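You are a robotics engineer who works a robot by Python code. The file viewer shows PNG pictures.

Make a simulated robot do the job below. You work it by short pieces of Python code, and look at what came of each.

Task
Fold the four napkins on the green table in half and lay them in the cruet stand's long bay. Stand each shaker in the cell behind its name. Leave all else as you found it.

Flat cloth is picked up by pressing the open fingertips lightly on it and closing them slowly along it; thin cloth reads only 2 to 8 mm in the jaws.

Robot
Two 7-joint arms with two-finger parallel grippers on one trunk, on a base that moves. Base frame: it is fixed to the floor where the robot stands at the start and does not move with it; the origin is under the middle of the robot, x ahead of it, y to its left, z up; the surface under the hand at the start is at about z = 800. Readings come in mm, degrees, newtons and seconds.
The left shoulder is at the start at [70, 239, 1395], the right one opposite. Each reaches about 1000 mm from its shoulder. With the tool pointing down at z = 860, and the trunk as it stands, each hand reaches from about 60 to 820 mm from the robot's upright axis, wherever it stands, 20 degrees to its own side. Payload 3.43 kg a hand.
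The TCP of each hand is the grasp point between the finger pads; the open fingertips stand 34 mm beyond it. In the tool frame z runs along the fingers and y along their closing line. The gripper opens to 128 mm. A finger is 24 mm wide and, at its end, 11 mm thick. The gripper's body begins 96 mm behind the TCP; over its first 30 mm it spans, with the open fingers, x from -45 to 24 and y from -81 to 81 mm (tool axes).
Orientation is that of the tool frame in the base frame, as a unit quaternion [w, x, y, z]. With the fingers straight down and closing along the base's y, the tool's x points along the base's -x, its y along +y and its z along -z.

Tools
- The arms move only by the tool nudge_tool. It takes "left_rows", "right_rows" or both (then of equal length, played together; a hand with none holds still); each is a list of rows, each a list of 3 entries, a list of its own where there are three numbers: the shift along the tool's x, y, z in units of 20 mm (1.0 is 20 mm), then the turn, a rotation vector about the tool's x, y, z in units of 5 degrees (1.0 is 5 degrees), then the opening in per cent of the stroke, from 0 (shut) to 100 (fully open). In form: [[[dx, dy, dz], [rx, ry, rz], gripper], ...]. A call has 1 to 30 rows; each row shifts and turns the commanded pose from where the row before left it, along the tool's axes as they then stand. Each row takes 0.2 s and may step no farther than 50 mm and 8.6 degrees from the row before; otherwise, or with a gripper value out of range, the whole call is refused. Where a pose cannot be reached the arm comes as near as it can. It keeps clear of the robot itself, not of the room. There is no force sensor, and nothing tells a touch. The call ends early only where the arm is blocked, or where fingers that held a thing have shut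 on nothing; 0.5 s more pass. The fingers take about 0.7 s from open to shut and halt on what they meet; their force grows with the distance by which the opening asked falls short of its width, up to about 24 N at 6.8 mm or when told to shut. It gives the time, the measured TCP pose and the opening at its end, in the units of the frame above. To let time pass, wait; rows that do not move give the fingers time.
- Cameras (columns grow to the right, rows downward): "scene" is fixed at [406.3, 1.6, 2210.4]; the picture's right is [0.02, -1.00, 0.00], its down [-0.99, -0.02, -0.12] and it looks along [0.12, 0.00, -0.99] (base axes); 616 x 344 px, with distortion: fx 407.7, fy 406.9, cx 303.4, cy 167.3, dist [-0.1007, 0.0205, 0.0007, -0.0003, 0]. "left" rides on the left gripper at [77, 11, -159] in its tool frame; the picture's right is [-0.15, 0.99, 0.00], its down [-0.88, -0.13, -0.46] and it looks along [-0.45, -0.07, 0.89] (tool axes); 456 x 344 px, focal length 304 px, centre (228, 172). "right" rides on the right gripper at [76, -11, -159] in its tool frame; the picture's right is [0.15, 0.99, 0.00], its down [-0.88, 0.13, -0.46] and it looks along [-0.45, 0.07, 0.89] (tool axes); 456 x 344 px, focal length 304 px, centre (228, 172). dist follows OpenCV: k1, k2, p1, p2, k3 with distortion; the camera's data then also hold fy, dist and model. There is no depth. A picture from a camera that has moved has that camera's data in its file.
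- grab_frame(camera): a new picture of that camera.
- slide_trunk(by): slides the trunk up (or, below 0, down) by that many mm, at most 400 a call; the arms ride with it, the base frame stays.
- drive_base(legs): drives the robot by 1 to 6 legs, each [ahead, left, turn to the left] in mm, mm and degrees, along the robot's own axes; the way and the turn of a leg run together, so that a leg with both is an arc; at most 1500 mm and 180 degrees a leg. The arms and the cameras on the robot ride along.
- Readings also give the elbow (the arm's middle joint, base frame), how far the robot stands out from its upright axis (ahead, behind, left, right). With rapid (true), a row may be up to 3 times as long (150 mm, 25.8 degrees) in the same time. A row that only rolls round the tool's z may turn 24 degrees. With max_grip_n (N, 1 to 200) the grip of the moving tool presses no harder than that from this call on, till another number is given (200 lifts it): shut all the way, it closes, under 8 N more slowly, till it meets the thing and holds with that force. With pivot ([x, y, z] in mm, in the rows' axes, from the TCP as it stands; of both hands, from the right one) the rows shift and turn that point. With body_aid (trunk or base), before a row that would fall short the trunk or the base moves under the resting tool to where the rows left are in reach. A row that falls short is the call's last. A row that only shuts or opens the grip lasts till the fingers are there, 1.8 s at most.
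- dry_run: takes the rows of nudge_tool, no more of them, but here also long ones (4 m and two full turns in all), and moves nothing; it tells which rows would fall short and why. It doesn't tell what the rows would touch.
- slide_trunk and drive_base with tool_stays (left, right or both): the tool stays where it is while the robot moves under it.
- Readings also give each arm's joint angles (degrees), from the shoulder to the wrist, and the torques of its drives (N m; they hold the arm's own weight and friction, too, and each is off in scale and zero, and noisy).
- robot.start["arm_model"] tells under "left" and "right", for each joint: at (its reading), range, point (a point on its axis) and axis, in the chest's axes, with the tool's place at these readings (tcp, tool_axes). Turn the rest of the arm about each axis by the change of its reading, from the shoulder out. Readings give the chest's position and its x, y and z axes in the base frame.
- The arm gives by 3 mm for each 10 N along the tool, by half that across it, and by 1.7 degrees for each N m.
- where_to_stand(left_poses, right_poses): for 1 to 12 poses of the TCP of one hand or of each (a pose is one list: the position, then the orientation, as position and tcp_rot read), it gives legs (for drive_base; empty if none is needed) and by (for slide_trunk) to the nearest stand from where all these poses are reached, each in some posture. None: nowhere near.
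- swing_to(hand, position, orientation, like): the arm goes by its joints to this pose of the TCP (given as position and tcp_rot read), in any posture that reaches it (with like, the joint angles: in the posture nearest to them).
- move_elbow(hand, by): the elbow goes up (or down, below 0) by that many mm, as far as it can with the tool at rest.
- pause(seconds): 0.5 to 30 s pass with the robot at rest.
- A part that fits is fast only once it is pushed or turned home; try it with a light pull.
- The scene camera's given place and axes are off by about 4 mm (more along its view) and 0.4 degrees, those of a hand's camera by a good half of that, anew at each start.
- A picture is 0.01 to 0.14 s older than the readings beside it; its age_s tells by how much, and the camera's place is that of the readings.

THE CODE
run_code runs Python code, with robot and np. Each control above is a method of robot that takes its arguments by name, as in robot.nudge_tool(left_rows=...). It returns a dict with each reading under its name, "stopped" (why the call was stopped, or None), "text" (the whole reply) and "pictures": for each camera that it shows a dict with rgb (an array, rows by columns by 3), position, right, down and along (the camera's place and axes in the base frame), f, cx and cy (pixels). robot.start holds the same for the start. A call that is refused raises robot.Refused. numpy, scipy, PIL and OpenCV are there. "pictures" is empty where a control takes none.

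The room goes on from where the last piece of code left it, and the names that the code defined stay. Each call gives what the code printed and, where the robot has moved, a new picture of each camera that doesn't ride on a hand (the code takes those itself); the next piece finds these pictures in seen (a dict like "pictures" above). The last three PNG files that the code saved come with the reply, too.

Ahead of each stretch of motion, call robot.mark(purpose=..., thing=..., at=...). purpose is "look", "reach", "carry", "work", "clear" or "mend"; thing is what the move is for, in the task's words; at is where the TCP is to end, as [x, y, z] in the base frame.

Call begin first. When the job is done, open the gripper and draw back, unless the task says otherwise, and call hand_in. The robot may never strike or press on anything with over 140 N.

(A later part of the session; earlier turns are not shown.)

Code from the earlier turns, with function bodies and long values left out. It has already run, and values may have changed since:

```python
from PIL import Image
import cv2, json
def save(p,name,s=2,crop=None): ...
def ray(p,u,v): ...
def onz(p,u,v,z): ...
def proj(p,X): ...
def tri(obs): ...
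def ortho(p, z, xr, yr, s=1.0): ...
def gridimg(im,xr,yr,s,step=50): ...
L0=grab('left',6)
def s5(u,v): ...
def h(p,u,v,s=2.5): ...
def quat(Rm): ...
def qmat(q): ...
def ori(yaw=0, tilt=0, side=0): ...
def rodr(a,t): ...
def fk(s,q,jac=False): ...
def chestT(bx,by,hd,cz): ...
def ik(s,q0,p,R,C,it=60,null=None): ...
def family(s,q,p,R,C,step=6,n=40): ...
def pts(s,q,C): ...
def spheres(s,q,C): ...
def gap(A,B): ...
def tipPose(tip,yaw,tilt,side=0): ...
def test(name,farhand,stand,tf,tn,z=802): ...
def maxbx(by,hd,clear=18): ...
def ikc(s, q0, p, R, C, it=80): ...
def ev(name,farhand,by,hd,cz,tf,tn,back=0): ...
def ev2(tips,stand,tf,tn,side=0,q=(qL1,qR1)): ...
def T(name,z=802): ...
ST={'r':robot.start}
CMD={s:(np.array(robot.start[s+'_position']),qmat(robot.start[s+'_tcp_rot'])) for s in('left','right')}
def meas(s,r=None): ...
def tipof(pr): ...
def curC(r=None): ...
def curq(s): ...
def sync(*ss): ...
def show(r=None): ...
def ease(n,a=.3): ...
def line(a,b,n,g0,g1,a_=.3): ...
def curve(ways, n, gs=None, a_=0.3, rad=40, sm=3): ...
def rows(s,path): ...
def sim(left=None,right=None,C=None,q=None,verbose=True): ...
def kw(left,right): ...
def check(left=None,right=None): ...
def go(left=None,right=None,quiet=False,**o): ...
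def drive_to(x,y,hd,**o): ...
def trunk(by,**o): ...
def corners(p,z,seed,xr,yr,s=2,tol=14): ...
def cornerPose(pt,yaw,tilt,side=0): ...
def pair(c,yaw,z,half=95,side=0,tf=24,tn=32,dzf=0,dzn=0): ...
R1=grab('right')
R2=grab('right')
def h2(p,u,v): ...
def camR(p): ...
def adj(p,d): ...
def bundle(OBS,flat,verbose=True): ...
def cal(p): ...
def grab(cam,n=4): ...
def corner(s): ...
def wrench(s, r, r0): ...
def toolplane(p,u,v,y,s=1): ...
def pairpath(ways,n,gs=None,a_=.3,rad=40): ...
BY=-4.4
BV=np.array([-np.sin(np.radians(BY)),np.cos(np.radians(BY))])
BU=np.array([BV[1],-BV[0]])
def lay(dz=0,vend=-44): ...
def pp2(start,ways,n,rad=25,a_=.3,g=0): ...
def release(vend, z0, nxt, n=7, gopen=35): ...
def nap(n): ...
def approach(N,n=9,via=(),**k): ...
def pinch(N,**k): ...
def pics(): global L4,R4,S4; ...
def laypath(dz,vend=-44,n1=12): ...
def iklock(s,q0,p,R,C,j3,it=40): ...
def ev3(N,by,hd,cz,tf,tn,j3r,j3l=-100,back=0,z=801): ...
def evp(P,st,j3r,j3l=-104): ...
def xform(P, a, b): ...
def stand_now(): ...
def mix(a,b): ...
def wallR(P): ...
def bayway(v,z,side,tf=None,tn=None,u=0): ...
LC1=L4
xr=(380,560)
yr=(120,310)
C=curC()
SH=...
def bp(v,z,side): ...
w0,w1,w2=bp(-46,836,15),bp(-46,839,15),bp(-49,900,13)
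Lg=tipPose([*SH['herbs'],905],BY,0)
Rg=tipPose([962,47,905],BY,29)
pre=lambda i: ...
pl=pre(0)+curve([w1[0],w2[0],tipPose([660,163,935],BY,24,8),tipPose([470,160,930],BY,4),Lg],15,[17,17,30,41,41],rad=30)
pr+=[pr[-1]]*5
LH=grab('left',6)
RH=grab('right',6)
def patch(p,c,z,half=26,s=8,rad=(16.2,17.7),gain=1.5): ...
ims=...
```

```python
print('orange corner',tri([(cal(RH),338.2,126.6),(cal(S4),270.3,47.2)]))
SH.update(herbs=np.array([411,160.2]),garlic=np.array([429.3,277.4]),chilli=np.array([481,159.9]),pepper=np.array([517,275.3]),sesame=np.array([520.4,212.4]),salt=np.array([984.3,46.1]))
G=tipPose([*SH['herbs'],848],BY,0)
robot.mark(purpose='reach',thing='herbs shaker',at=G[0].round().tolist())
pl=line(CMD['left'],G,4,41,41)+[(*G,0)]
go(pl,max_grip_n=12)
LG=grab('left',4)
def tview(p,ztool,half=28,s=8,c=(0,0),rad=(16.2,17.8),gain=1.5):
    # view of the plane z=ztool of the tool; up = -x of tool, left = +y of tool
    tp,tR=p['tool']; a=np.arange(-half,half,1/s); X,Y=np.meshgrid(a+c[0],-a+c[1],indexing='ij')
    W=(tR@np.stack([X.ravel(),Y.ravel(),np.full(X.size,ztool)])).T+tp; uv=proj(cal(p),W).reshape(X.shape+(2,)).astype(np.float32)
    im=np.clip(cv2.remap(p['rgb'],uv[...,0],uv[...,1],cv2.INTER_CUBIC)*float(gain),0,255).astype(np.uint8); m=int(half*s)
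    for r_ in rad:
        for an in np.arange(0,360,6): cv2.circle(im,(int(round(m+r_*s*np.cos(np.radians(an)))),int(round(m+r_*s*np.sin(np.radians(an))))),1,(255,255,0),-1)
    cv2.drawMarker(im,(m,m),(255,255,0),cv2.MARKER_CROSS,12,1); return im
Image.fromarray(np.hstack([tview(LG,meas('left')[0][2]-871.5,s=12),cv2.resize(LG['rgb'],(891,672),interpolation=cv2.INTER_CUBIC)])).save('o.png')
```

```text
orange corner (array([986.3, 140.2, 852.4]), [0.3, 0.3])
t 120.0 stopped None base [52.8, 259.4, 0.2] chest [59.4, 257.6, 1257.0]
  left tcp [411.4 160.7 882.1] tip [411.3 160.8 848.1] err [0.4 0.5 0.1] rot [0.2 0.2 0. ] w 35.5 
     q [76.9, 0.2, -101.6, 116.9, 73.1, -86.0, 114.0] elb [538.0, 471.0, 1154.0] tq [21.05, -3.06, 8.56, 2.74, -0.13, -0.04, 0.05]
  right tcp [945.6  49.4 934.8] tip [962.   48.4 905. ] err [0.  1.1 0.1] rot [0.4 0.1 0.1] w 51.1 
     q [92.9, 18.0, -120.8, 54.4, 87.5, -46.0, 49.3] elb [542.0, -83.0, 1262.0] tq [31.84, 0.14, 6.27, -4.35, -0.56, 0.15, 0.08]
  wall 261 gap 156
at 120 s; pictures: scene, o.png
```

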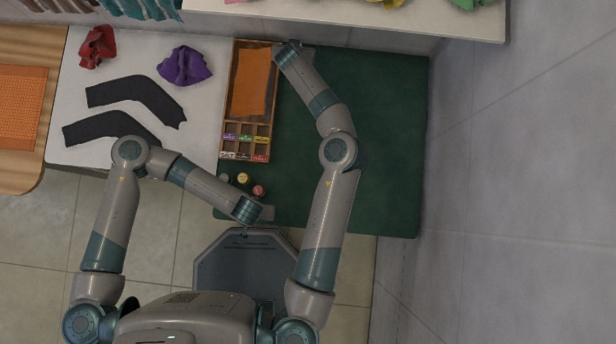

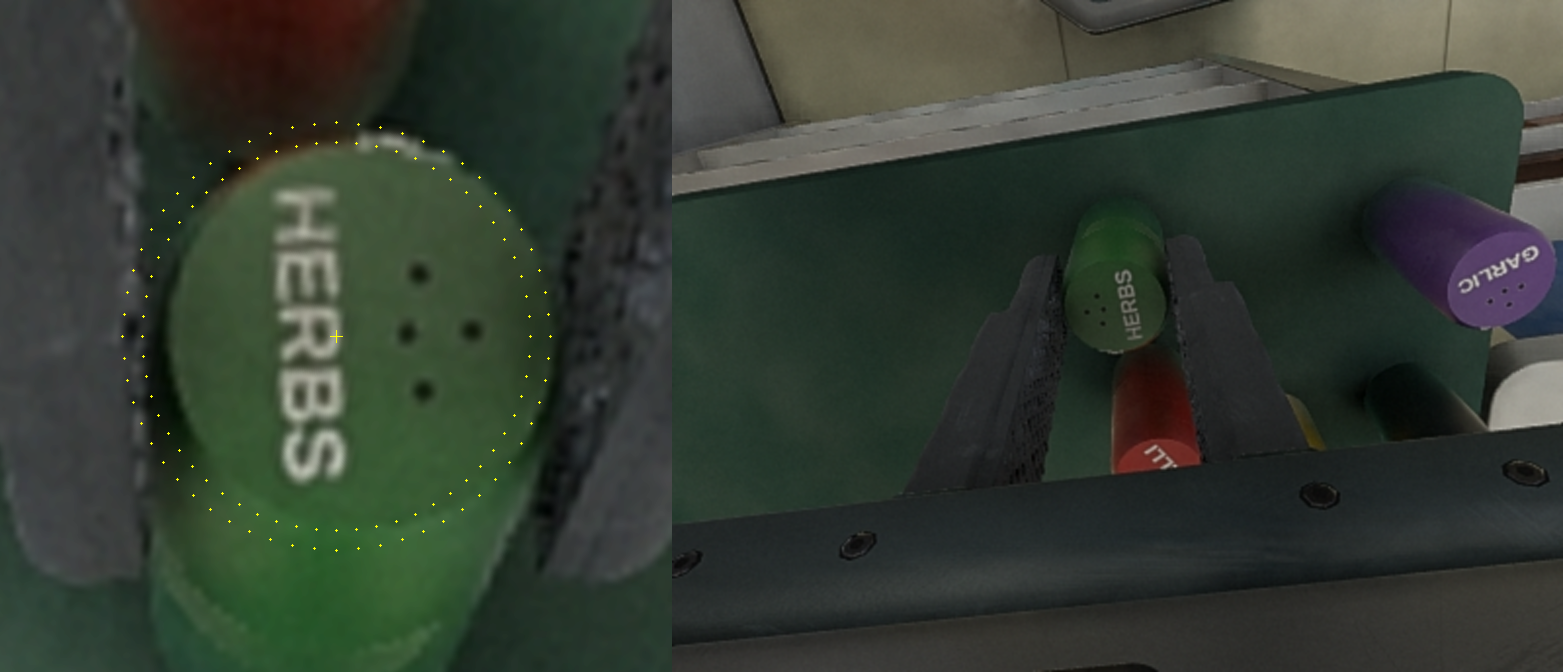

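```python
hb=np.array([691.,213.3]); 
CELL=dict(herbs=hb,garlic=hb+55.5*BV,sesame=hb-55.5*BV,pepper=hb-63.3*BU,salt=hb-63.3*BU+55.5*BV,chilli=hb-63.3*BU-55.5*BV)
print(CELL)
def carry(name,n,zc=936,zh=893,off=(0,0)):
    a=tipof(CMD['left']); c=CELL[name]+off; d=(c-a[:2])/np.linalg.norm(c-a[:2])
    W=[CMD['left'],tipPose([*a[:2],zc+6],BY,0),tipPose([*(c-d*4),zc+4],BY,0),tipPose([*c,zh],BY,0)]
    return curve(W,n,[0]*4,rad=22)
pl=carry('herbs',15)
print([tipof(x).round().tolist() for x in pl])
if check(pl):
    robot.mark(purpose='carry',thing='herbs shaker',at=tipPose([*CELL['herbs'],855],BY,0)[0].round().tolist())
    go(pl)
    LG2=grab('left',6)
    def cellview(p,c,z=838,half=45,s=8,gain=1.8):
        # stand-aligned view, cell outline (39 mm) drawn round c
        a=np.arange(-half,half,1/s); U,V=np.meshgrid(-a,-a,indexing='ij'); W=c[None]+U.reshape(-1,1)*BU+V.reshape(-1,1)*BV
        uv=proj(cal(p),np.c_[W,np.full(len(W),z)]).reshape(U.shape+(2,)).astype(np.float32)
        im=np.clip(cv2.remap(p['rgb'],uv[...,0],uv[...,1],cv2.INTER_CUBIC)*float(gain),0,255).astype(np.uint8); m=half*s
        for du in(-63.3,0,63.3):
          for dv in(-55.5,0,55.5):
            for t in np.arange(-19.5,19.6,3):
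                for x,y in((t,-19.5),(t,19.5),(-19.5,t),(19.5,t)): cv2.circle(im,(int(round(m+(x+dv)*s)),int(round(m+(y+du)*s))),1,(0,255,255),-1)
        return im
    Image.fromarray(np.hstack([cellview(LG2,CELL['herbs']-2*BV,half=90,s=5),cv2.resize(tview(LG2,10.6,s=12),(600,600)).repeat(1,0)[np.clip(np.arange(900),0,599)]])).save('o.png'); save(LG2,'l.png',3)
```

```text
{'herbs': array([691. , 213.3]), 'garlic': array([695.25790606, 268.63642775]), 'sesame': array([686.74209394, 157.96357225]), 'pepper': array([627.88656078, 218.15631448]), 'salt': array([632.14446685, 273.49274223]), 'chilli': array([623.62865472, 162.81988673])}
[[411.0, 160.0, 856.0], [411.0, 160.0, 873.0], [411.0, 160.0, 898.0], [413.0, 161.0, 929.0], [436.0, 165.0, 942.0], [472.0, 172.0, 942.0], [508.0, 179.0, 941.0], [544.0, 185.0, 941.0], [580.0, 192.0, 941.0], [616.0, 199.0, 941.0], [652.0, 206.0, 940.0], [680.0, 211.0, 935.0], [689.0, 213.0, 918.0], [690.0, 213.0, 901.0], [691.0, 213.0, 893.0]]
sim gap 90 wall 261 ikerr 0.4 qL [ 83.   7. -93.  77.  84. -84.  66.] qR [  93.   18. -121.   54.   88.  -46.   49.]
left_rows 15 max step 36.7 0.0
every row is in reach
t 123.6 stopped None base [52.8, 259.4, 0.2] chest [60.2, 257.9, 1256.3]
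  left tcp [691.8 214.5 926.3] tip [691.7 214.7 892.3] err [ 0.8  1.2 -0.7] rot [0.4 0.2 0. ] w 35.5 
     q [82.7, 6.9, -93.0, 78.0, 83.5, -84.9, 66.9] elb [547.0, 521.0, 1201.0] tq [27.69, -1.18, 9.21, 1.46, -0.31, 0.12, 0.14]
  right tcp [945.7  49.6 934.9] tip [962.1  48.6 905.1] err [0.1 1.3 0.2] rot [0.4 0.1 0.1] w 51.1 
     q [93.1, 18.1, -120.8, 54.7, 87.4, -46.0, 49.5] elb [542.0, -84.0, 1262.0] tq [31.88, 0.75, 6.27, -4.09, -0.48, 0.2, 0.04]
  wall 261 gap 91
at 124 s; pictures: scene, o.png, l.png
```

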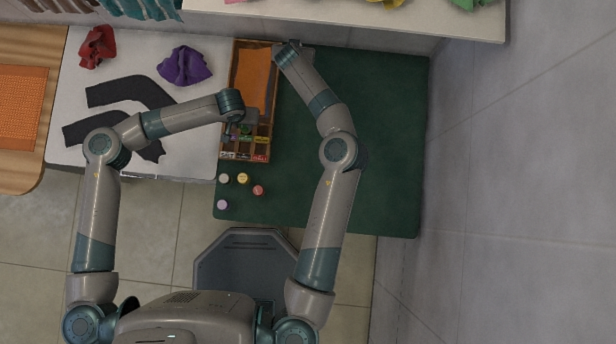

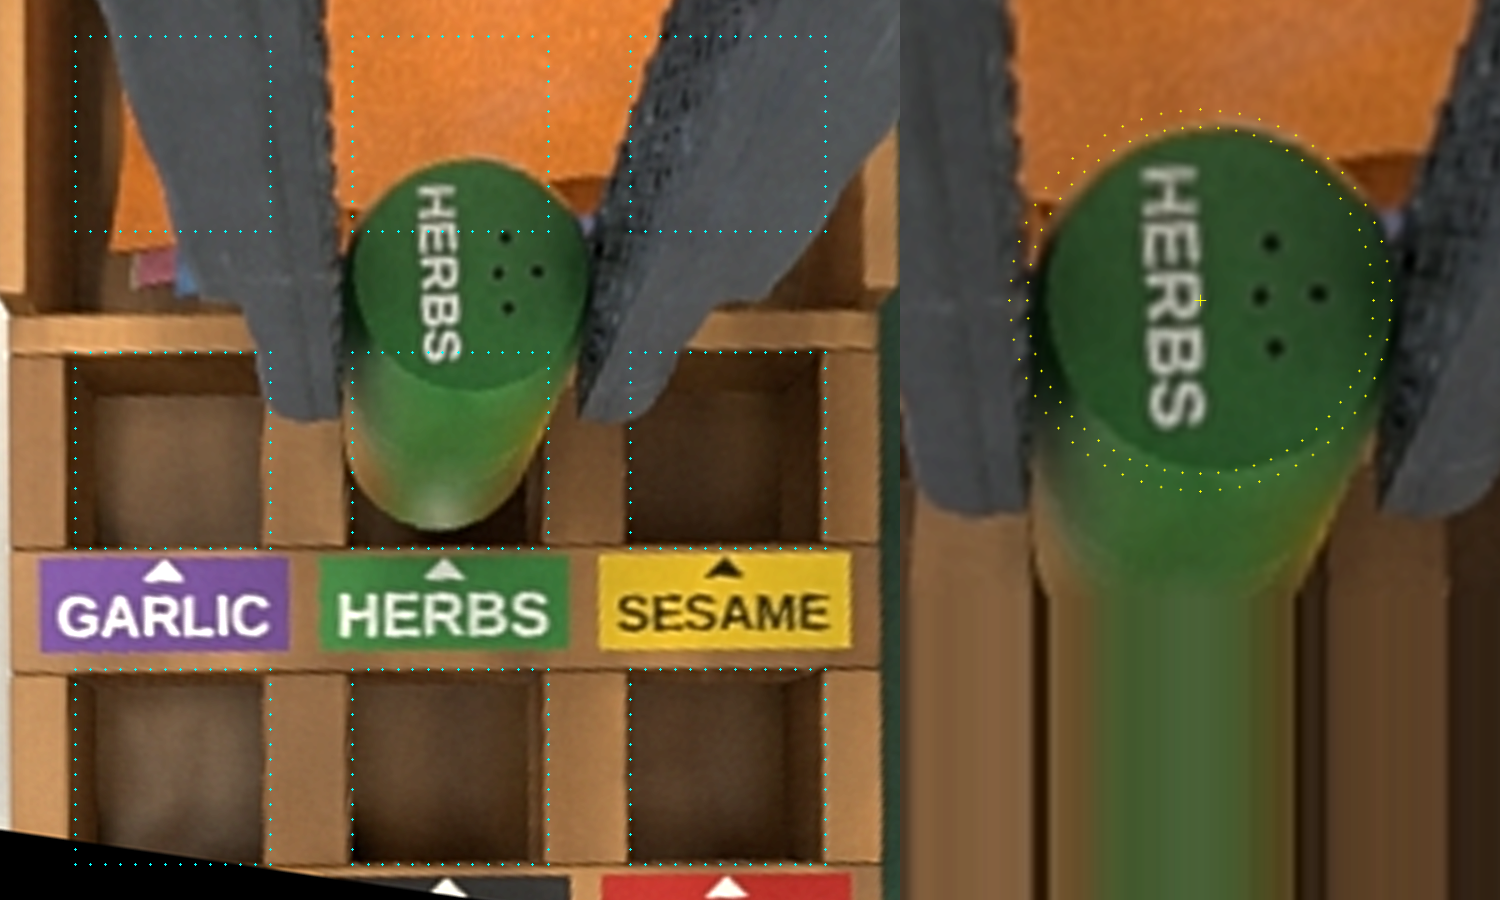

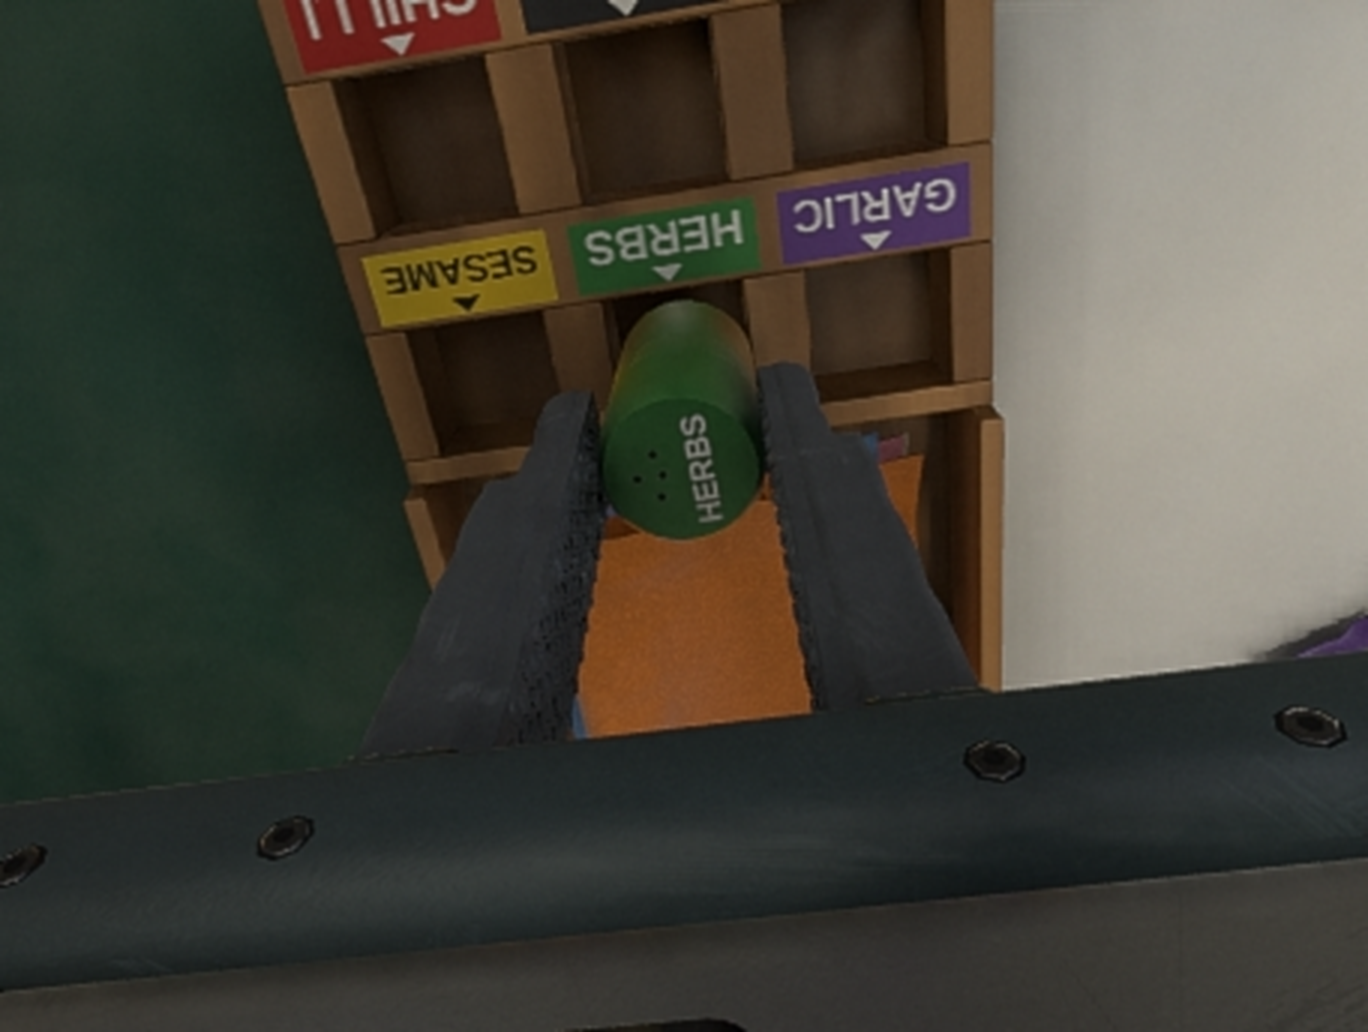

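```python
hb=np.array([690.9,213.7])
CELL=dict(herbs=hb,garlic=hb+55.8*BV,sesame=hb-55.8*BV,pepper=hb-63.4*BU,salt=hb-63.4*BU+55.8*BV,chilli=hb-63.4*BU-55.8*BV)
def insert(c,s='left',zs=(890,885,879,872,866,862.5,861),yaw=BY,tilt=0):
    r0=ST['r']; pa=[(*tipPose([*c,z],yaw,tilt),0) for z in zs]; r=go(**{s:pa},quiet=True)
    print('tip',tipof(meas(s)).round(1),'err',(meas(s)[0]-CMD[s][0]).round(1),'w',r[s+'_gripper_width'],'F',wrench(s,r,r0).round(1)); return r
insert(hb+[-.2,-.6])
LG3=grab('left',4)
Image.fromarray(np.hstack([cellview(LG3,CELL['herbs']-1.5*BV,half=56,s=6),tview(LG3,10.6,s=12,c=(-.15,-1.75))])).save('o.png')
```

```text
tip [691.4 214.5 861.2] err [0.8 1.3 0.2] w 35.5 F [0.2 1.4 0.2]
at 125 s; pictures: scene, o.png
```

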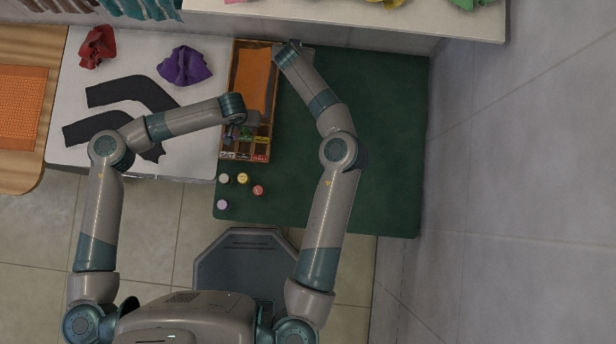

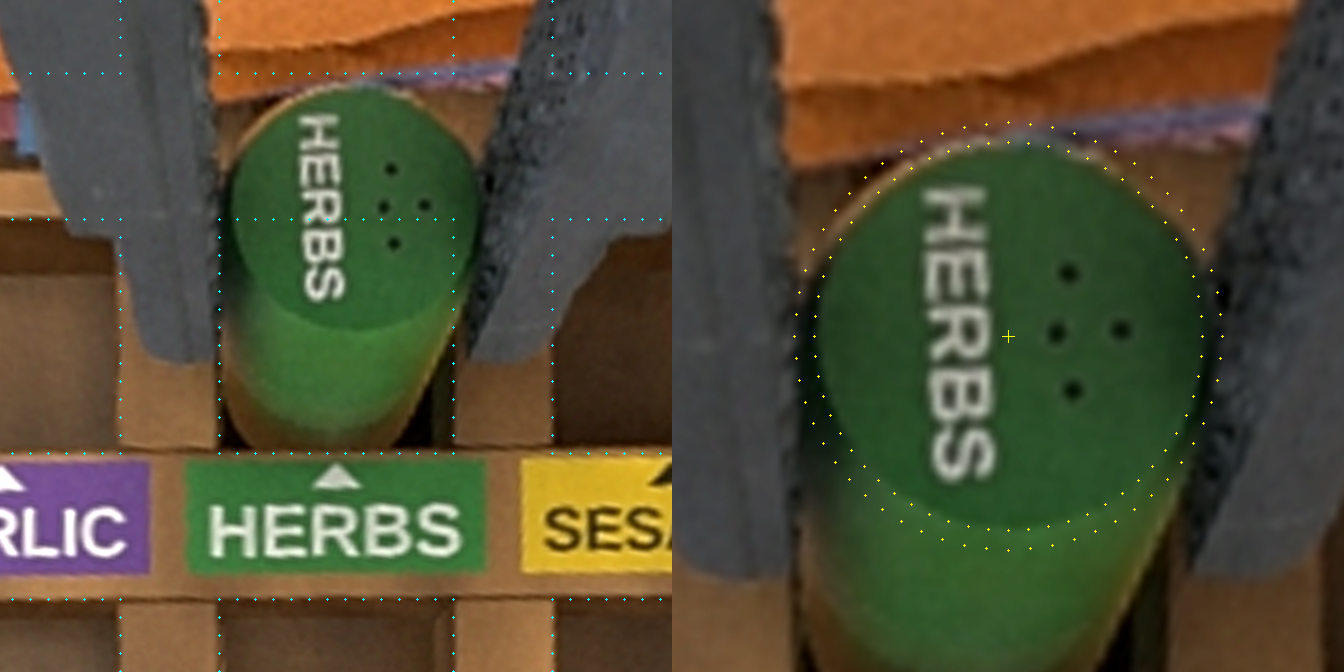

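```python
insert(hb+[-.2,-.6],zs=(859.5,858.5))
LG3=grab('left',4)
Image.fromarray(np.hstack([cellview(LG3,CELL['herbs']-1.5*BV,half=56,s=6),tview(LG3,10.6,s=12,c=(-.15,-1.75))])).save('o.png')
```

```text
tip [691.7 214.1 860.1] err [1.1 0.8 1.6] w 35.5 F [-0.5 -0.7  2. ]
at 126 s; pictures: scene, o.png
```

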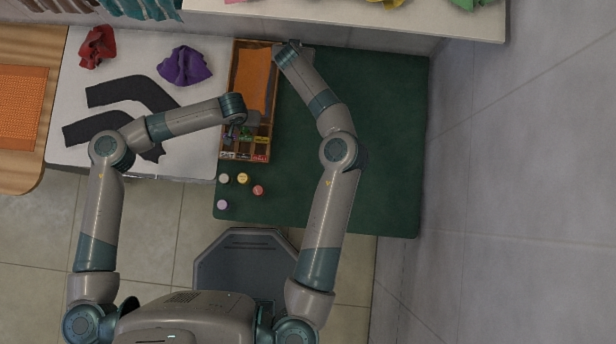

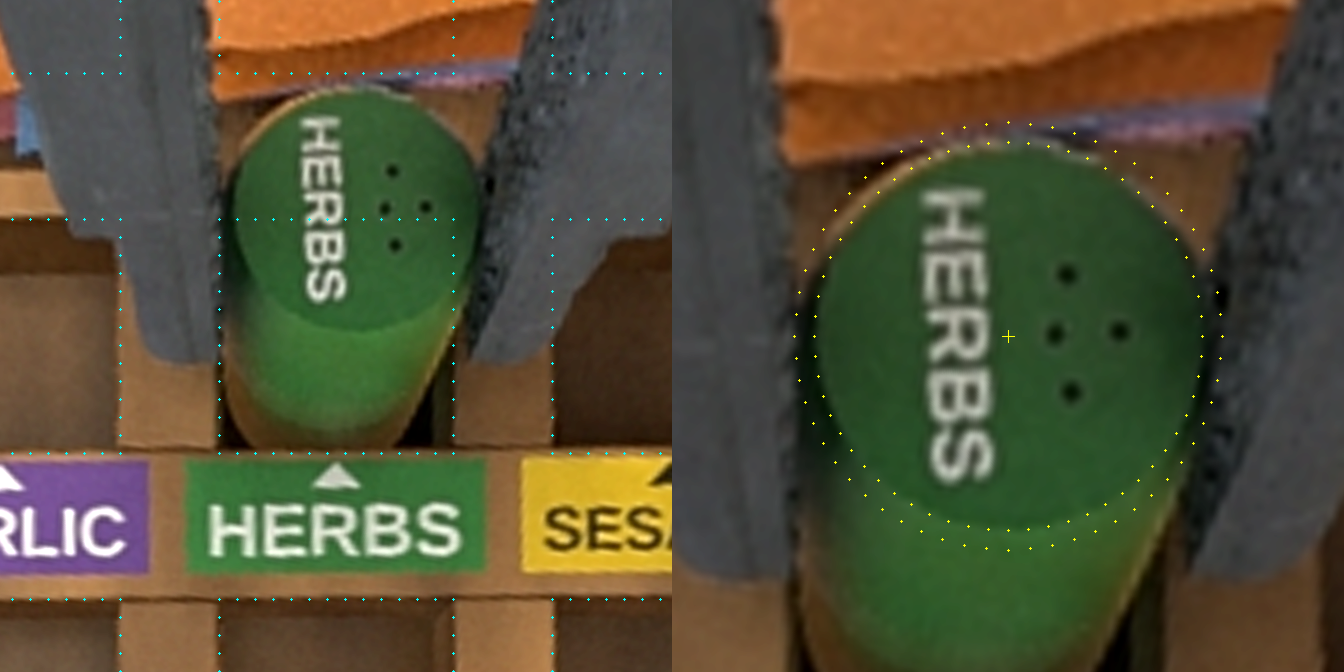

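```python
def let_go(name,s='left',rise=905):
    p,R=CMD[s]; robot.mark(purpose='clear',thing=name+' shaker',at=(p+[0,0,45]).round().tolist())
    return go(**{s:[(p,R,34.5)]},quiet=True)
def fetch(name,n,zc=915):
    a=tipof(CMD['left']); c=SH[name]+1.7*BV+[-.3,-.3]; d=(c-a[:2])/np.linalg.norm(c-a[:2]); G=tipPose([*c,848],BY,0)
    W=[CMD['left'],tipPose([*a[:2],zc+5],BY,0),tipPose([*c,zc],BY,0),G]
    return curve(W,n,[34.5,34.5,41,41],rad=20)+[(*G,0)]
def grasp_view(name):
    global LG
    LG=grab('left',4); Image.fromarray(np.hstack([tview(LG,meas('left')[0][2]-871.5,s=12,c=(0,-1.75)),cv2.resize(LG['rgb'],(891,672),interpolation=cv2.INTER_CUBIC)])).save('o.png')
let_go('herbs')
pl=fetch('garlic',14); print([tipof(x).round().tolist() for x in pl])
if check(pl):
    robot.mark(purpose='reach',thing='garlic shaker',at=pl[-1][0].round().tolist())
    go(pl,max_grip_n=12); grasp_view('garlic')
```

```text
[[691.0, 213.0, 867.0], [691.0, 213.0, 885.0], [689.0, 214.0, 909.0], [665.0, 220.0, 920.0], [629.0, 229.0, 919.0], [593.0, 238.0, 918.0], [557.0, 247.0, 917.0], [521.0, 256.0, 917.0], [486.0, 265.0, 916.0], [450.0, 274.0, 915.0], [430.0, 279.0, 900.0], [429.0, 279.0, 874.0], [429.0, 279.0, 857.0], [429.0, 279.0, 848.0], [429.0, 279.0, 848.0]]
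sim gap 90 wall 261 ikerr 0.5 qL [  75.   18. -100.  128.   70.  -87.  107.] qR [  93.   18. -121.   55.   88.  -46.   50.]
left_rows 15 max step 37.0 0.0
every row is in reach
t 130.5 stopped None base [52.8, 259.4, 0.2] chest [59.4, 258.3, 1255.5]
  left tcp [430.1 280.5 882.2] tip [430.  280.4 848.2] err [1.  1.7 0.2] rot [-0.1  0.2  0. ] w 35.5 
     q [76.2, 18.0, -100.8, 129.0, 70.1, -86.8, 108.1] elb [525.0, 603.0, 1150.0] tq [20.87, -0.86, 7.65, 2.56, -0.2, 0.01, 0.1]
  right tcp [945.6  49.9 934.9] tip [962.   48.8 905.1] err [0.  1.6 0.2] rot [0.3 0.1 0.1] w 51.1 
     q [93.0, 18.0, -120.7, 54.5, 87.6, -46.1, 49.3] elb [542.0, -84.0, 1261.0] tq [32.29, 0.37, 6.45, -3.96, -0.54, 0.14, 0.02]
  wall 262 gap 262
at 131 s; pictures: scene, o.png
```

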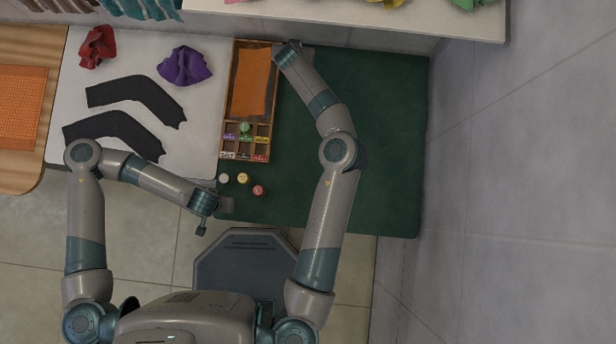

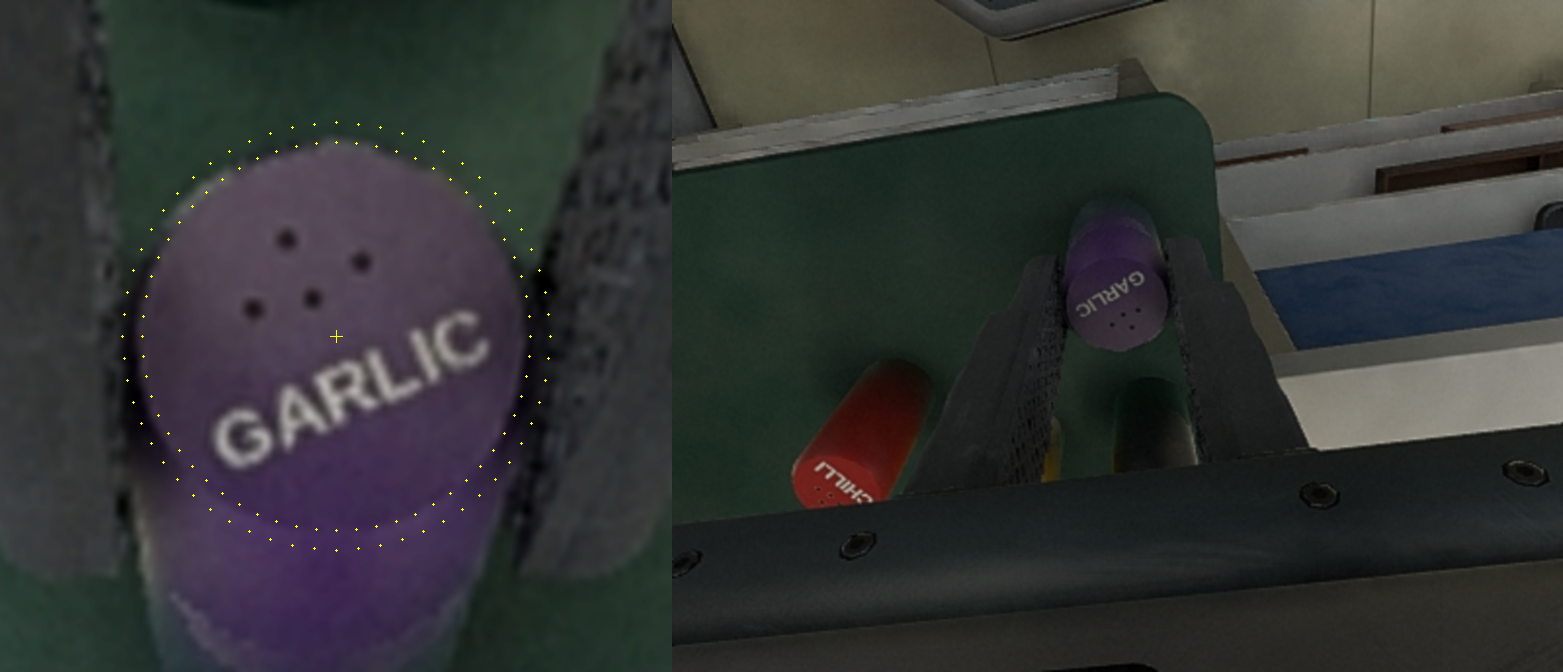

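```python
OFF=np.array([-.9,-1.2])
def carry_check(name,n,zc=936):
    global LG2
    pl=carry(name,n,zc,off=OFF)
    if not check(pl): return
    robot.mark(purpose='carry',thing=name+' shaker',at=tipPose([*CELL[name],860],BY,0)[0].round().tolist())
    r=go(pl,quiet=True); LG2=grab('left',6); p,R=meas('left'); b=p+R[:,2]*82
    print('bottom-cell',(b[:2]-CELL[name]).round(1),'z',b[2].round(1),'w',r['left_gripper_width'])
    Image.fromarray(np.hstack([cellview(LG2,CELL[name]-1.5*BV,half=56,s=6),tview(LG2,10.6,s=12,c=(0,-1.6))])).save('o.png')
carry_check('garlic',15)
```

```text
sim gap 133 wall 262 ikerr 0.5 qL [ 83.  14. -93.  82.  84. -84.  64.] qR [  93.   18. -121.   54.   88.  -46.   49.]
left_rows 15 max step 35.0 0.0
every row is in reach
bottom-cell [ 0.  -0.2] z 844.8 w 35.5
at 134 s; pictures: scene, o.png
```

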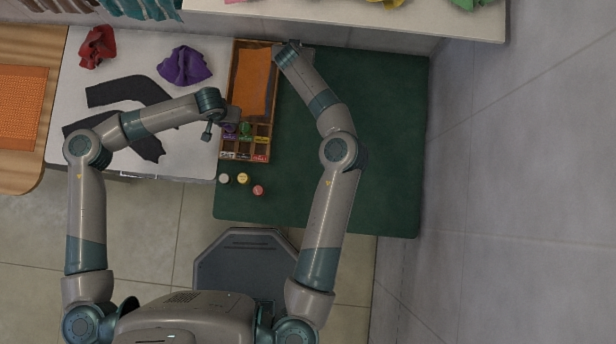

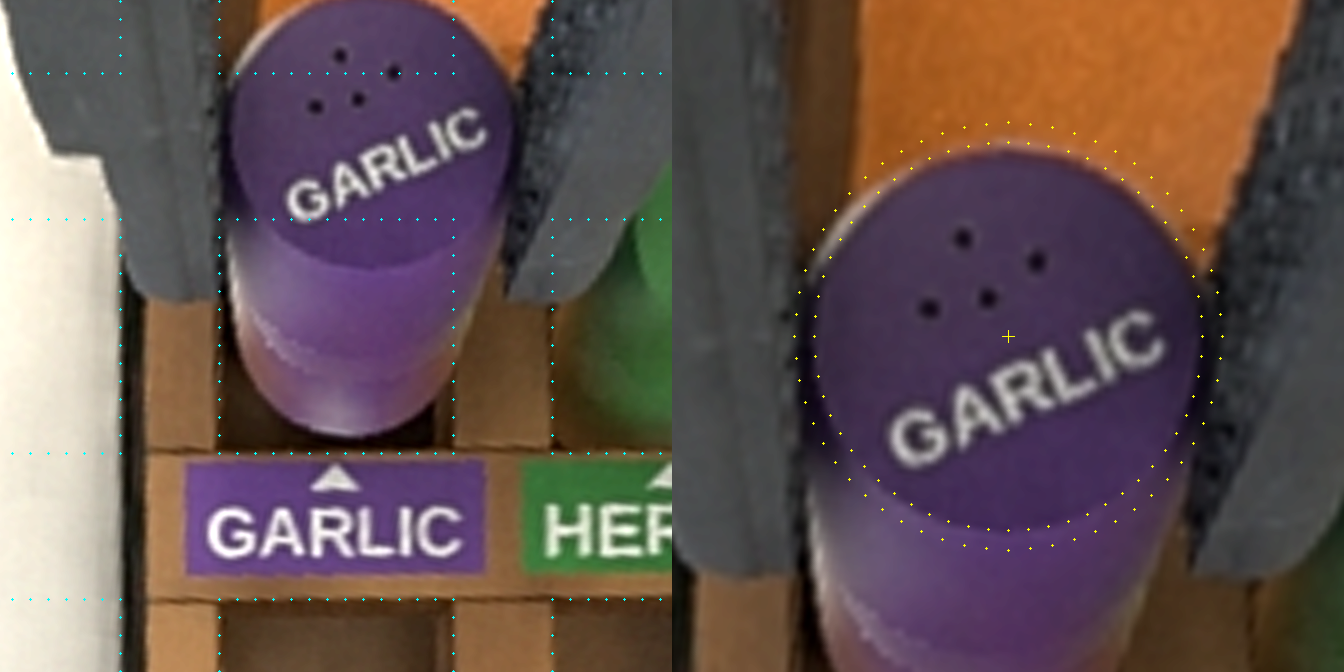

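```python
def let_go(name,s='left'):
    p,R=CMD[s]; robot.mark(purpose='clear',thing=name+' shaker',at=(p+[0,0,45]).round().tolist())
    return go(**{s:[(p,R,32.3)]},quiet=True)
def fetch(name,n,zc=915):
    a=tipof(CMD['left']); c=SH[name]+1.7*BV+[-.6,-1.0]; G=tipPose([*c,848],BY,0)
    W=[CMD['left'],tipPose([*a[:2],zc+8],BY,0),tipPose([*c,zc],BY,0),G]
    return curve(W,n,[32.3,32.3,40,40],rad=20)+[(*G,0)]
def seat(name,corr=(0,0)):
    r=insert(CELL[name]+OFF+corr,zs=(890,885,878,871,865,861.5,859.5,859))
    p=grab('left',2); Image.fromarray(np.hstack([cellview(p,CELL[name]-1.5*BV,half=42,s=5),tview(p,10.6,s=7.5,c=(0,-1.6))])).save('seat.png')
    return (not r['stopped']) and tipof(meas('left'))[2]<861.3 and abs(r['left_gripper_width']-35.5)<1
def nxt(prev,name,n):
    let_go(prev); pl=fetch(name,n)
    if check(pl):
        robot.mark(purpose='reach',thing=name+' shaker',at=pl[-1][0].round().tolist())
        go(pl,max_grip_n=12); grasp_view(name)
if seat('garlic'): nxt('garlic','sesame',12)
```

```text
tip [695.1 269.2 859.9] err [0.7 0.9 0.9] w 35.1 F [0.5 0.1 2.8]
sim gap 134 wall 261 ikerr 0.4 qL [ 78.  11. -98. 108.  75. -84.  94.] qR [  93.   18. -121.   55.   87.  -46.   50.]
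left_rows 13 max step 34.1 0.0
every row is in reach
t 140.4 stopped None base [52.8, 259.4, 0.2] chest [59.6, 258.0, 1254.3]
  left tcp [520.9 213.9 881.8] tip [520.8 214.  847.8] err [ 1.   0.8 -0.2] rot [0.2 0.2 0. ] w 35.1 
     q [77.9, 10.7, -97.8, 108.7, 75.4, -84.7, 94.8] elb [538.0, 549.0, 1161.0] tq [24.32, -2.6, 8.51, 2.03, -0.17, 0.07, 0.1]
  right tcp [945.3  49.3 934.8] tip [961.7  48.2 905. ] err [-0.3  1.   0.1] rot [0.3 0.1 0.1] w 51.1 
     q [93.2, 18.2, -120.8, 54.8, 87.5, -46.1, 49.4] elb [542.0, -85.0, 1261.0] tq [32.52, 0.26, 6.24, -3.98, -0.5, 0.15, 0.02]
  wall 260 gap 207
at 140 s; pictures: scene, seat.png, o.png
```

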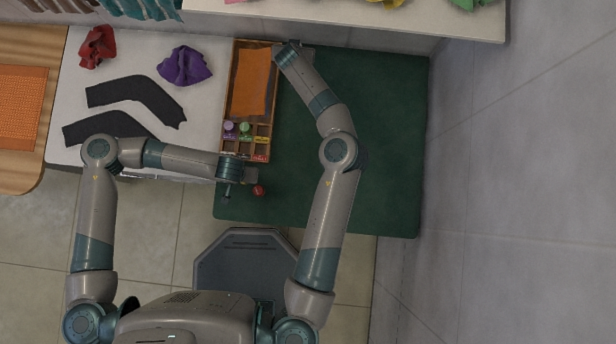

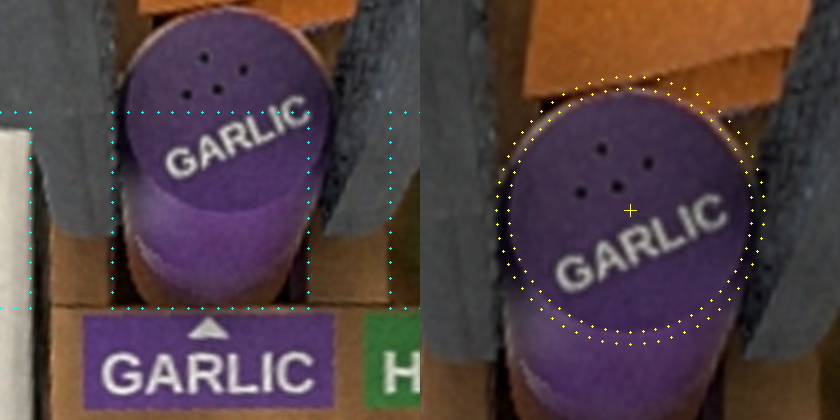

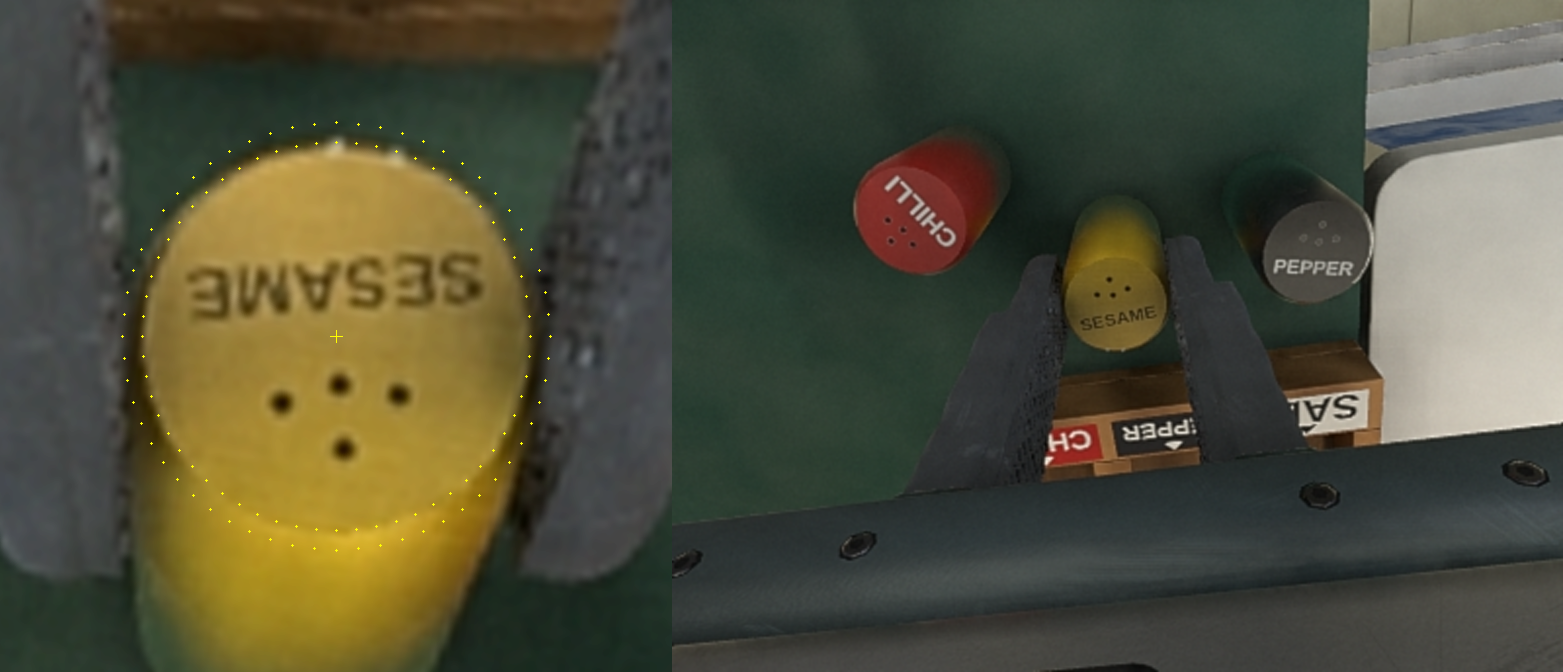

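```python
carry_check('sesame',11,zc=908)
```

```text
sim gap 56 wall 260 ikerr 0.4 qL [ 82.  -0. -93.  71.  84. -85.  67.] qR [  93.   18. -121.   55.   88.  -46.   49.]
left_rows 11 max step 30.4 0.0
every row is in reach
bottom-cell [ 0.3 -0.4] z 844.2 w 35.1
at 143 s; pictures: scene, o.png
```

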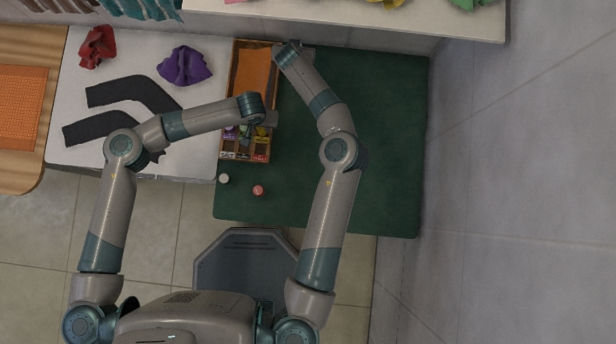

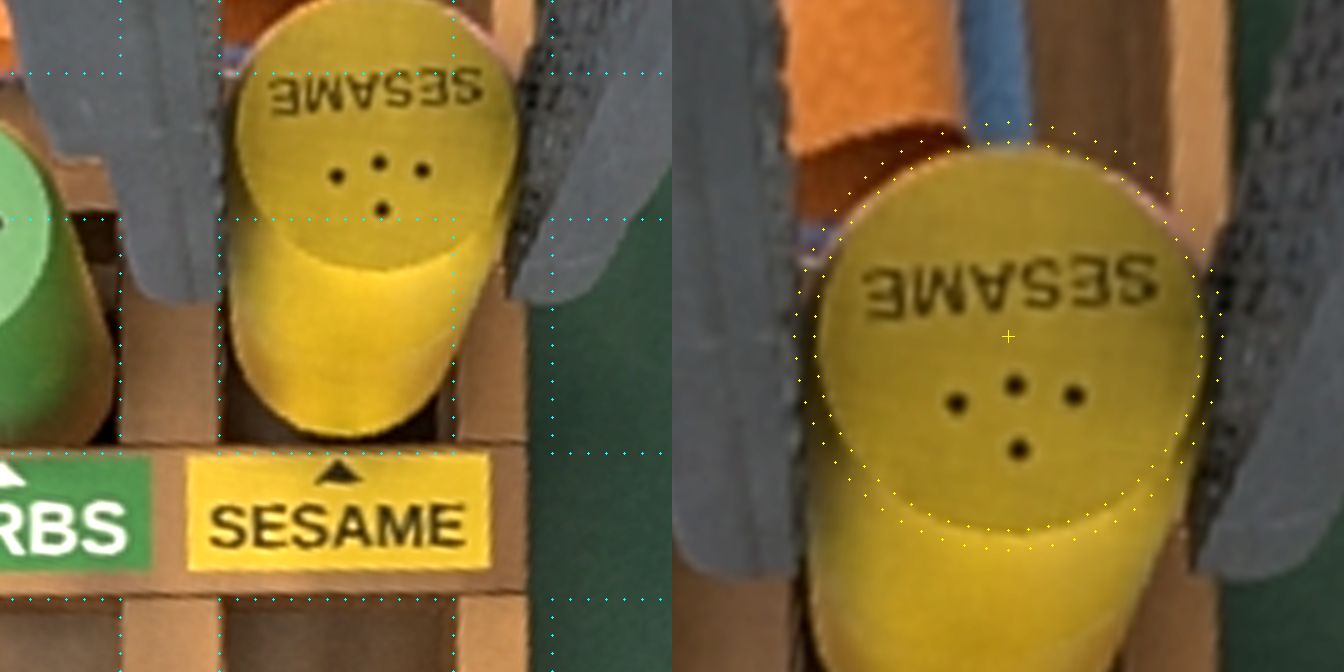

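```python
if seat('sesame',(1.1,0.1)): nxt('sesame','pepper',12)
```

```text
tip [687.3 157.4 859.8] err [0.6 0.4 0.8] w 35.1 F [0.1 1.3 3.3]
sim gap 56 wall 260 ikerr 0.5 qL [ 77.  20. -98. 115.  74. -84.  92.] qR [  93.   18. -121.   55.   87.  -46.   50.]
left_rows 13 max step 36.8 0.0
every row is in reach
t 150.3 stopped None base [52.8, 259.4, 0.2] chest [59.6, 258.4, 1256.3]
  left tcp [516.8 277.4 881.7] tip [516.7 277.4 847.7] err [ 0.3  1.4 -0.3] rot [ 0.   0.1 -0.1] w 35.1 
     q [77.4, 19.4, -97.9, 115.8, 73.7, -84.5, 93.2] elb [525.0, 613.0, 1162.0] tq [21.67, -1.9, 8.42, 2.18, -0.46, -0.02, 0.09]
  right tcp [945.3  49.6 934.8] tip [961.7  48.5 905. ] err [-0.3  1.3  0.1] rot [0.3 0.1 0.1] w 51.1 
     q [93.0, 18.1, -120.8, 54.6, 87.5, -46.0, 49.4] elb [542.0, -84.0, 1262.0] tq [32.62, 0.68, 6.24, -4.23, -0.52, 0.18, 0.01]
  wall 261 gap 264
at 150 s; pictures: scene, seat.png, o.png
```

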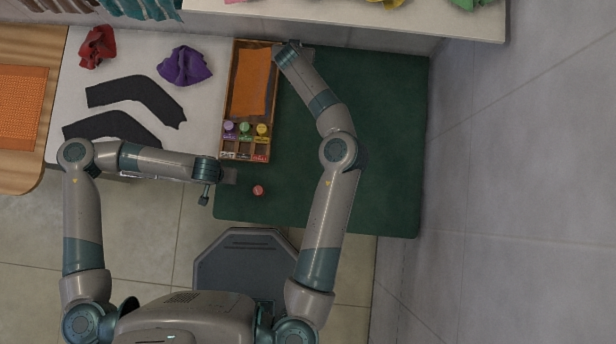

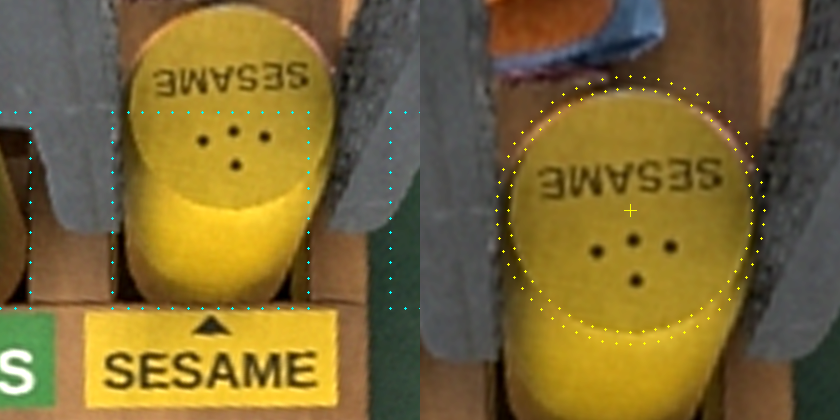

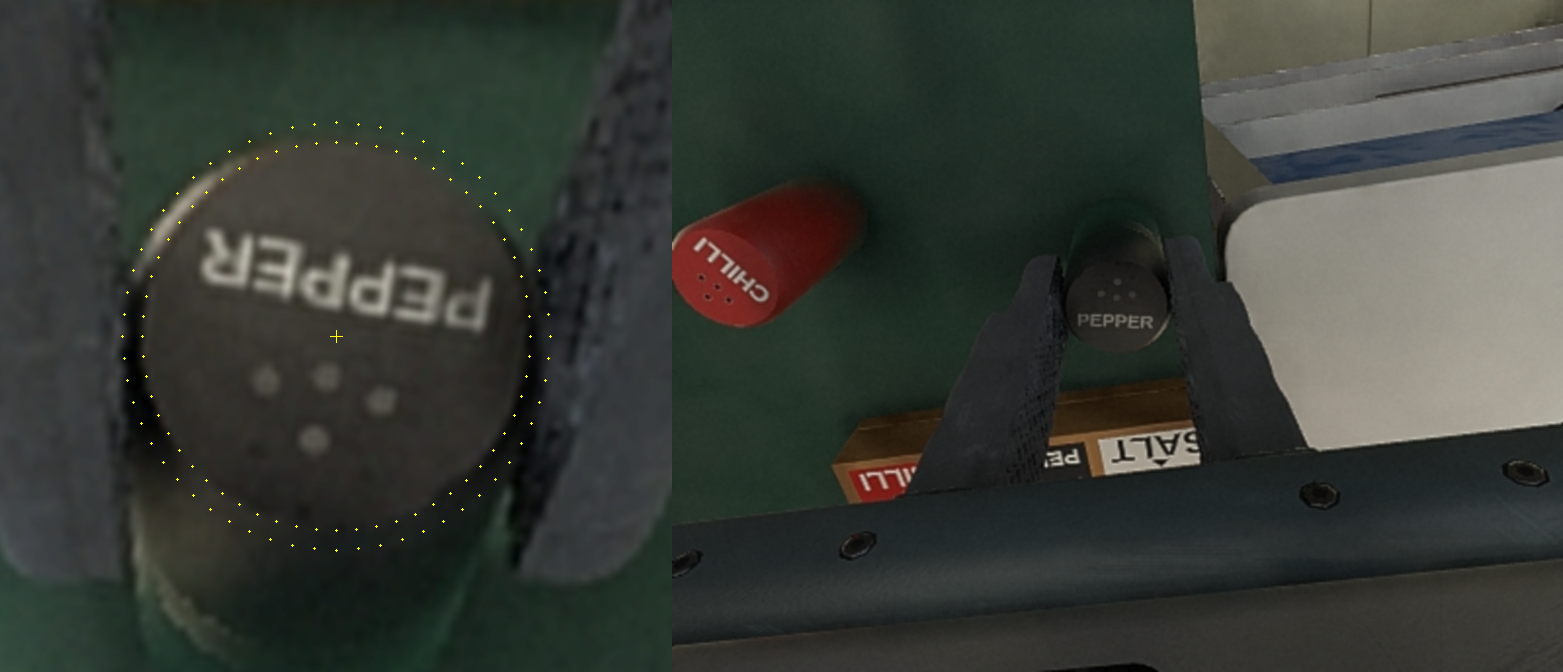

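```python
carry_check('pepper',10,zc=908)
```

```text
sim gap 139 wall 261 ikerr 0.4 qL [ 82.  10. -93.  92.  82. -85.  77.] qR [  93.   18. -121.   55.   88.  -46.   49.]
left_rows 10 max step 26.7 0.0
every row is in reach
bottom-cell [-0.3 -0.9] z 844.3 w 35.1
at 153 s; pictures: scene, o.png
```

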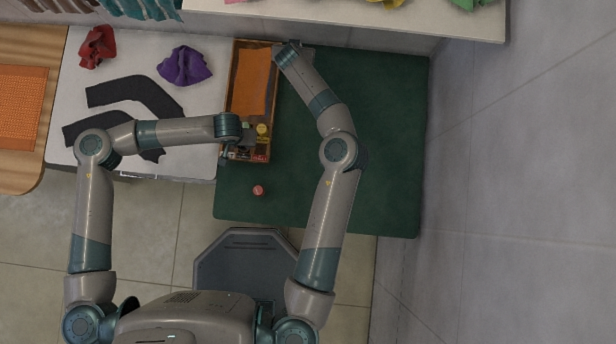

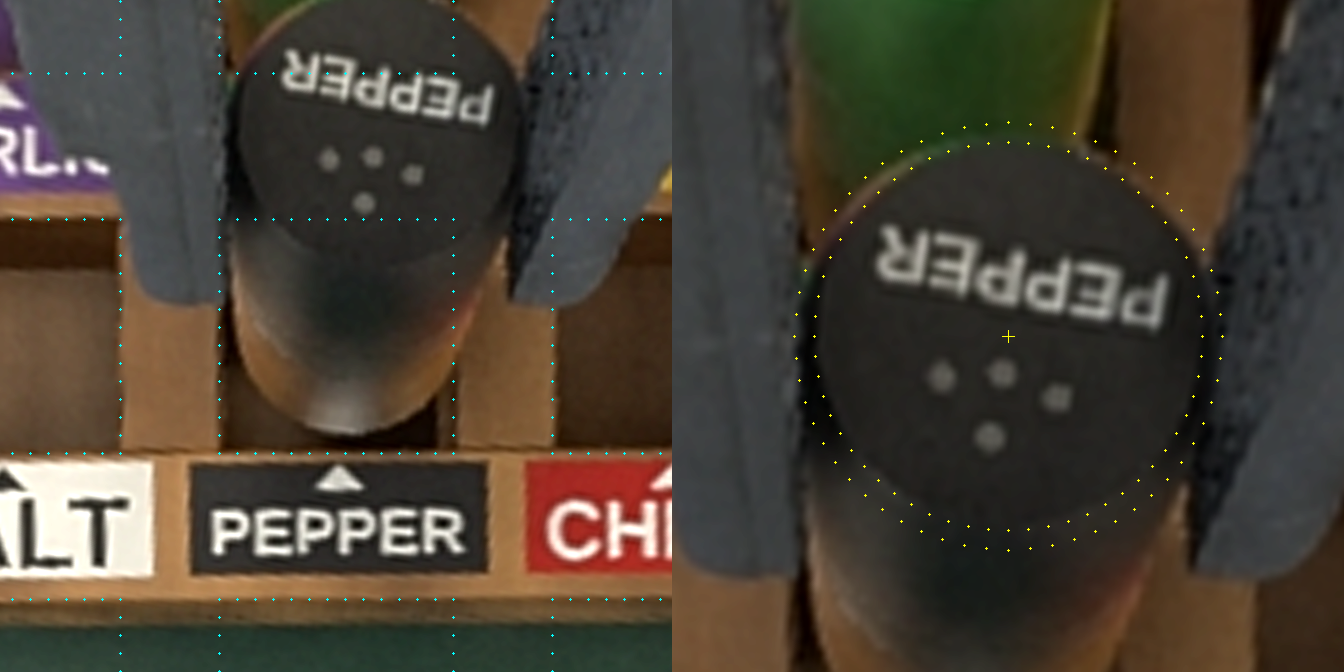

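```python
if seat('pepper',(-0.2,0.7)): nxt('pepper','chilli',11)
```

```text
tip [627.  218.5 859.7] err [0.5 0.4 0.7] w 35.1 F [ 0.1 -0.2  2. ]
sim gap 140 wall 261 ikerr 0.5 qL [ 77.   3. -99. 108.  75. -85. 101.] qR [  93.   18. -121.   55.   87.  -46.   50.]
left_rows 12 max step 34.1 0.0
every row is in reach
t 159.0 stopped None base [52.8, 259.4, 0.2] chest [59.6, 257.6, 1256.8]
  left tcp [481.  160.8 881.3] tip [480.9 160.9 847.3] err [ 0.5  0.2 -0.7] rot [0.2 0.1 0. ] w 35.1 
     q [77.1, 2.9, -98.8, 108.0, 74.6, -85.4, 101.9] elb [540.0, 491.0, 1156.0] tq [22.48, -2.11, 8.87, 2.66, -0.12, -0.07, 0.08]
  right tcp [945.3  49.  934.6] tip [961.7  48.  904.8] err [-0.3  0.7 -0.1] rot [0.4 0.1 0.1] w 51.1 
     q [93.0, 18.1, -120.8, 54.6, 87.5, -45.9, 49.4] elb [542.0, -84.0, 1262.0] tq [32.42, 0.73, 6.42, -4.23, -0.5, 0.11, 0.07]
  wall 260 gap 171
at 159 s; pictures: scene, seat.png, o.png
```

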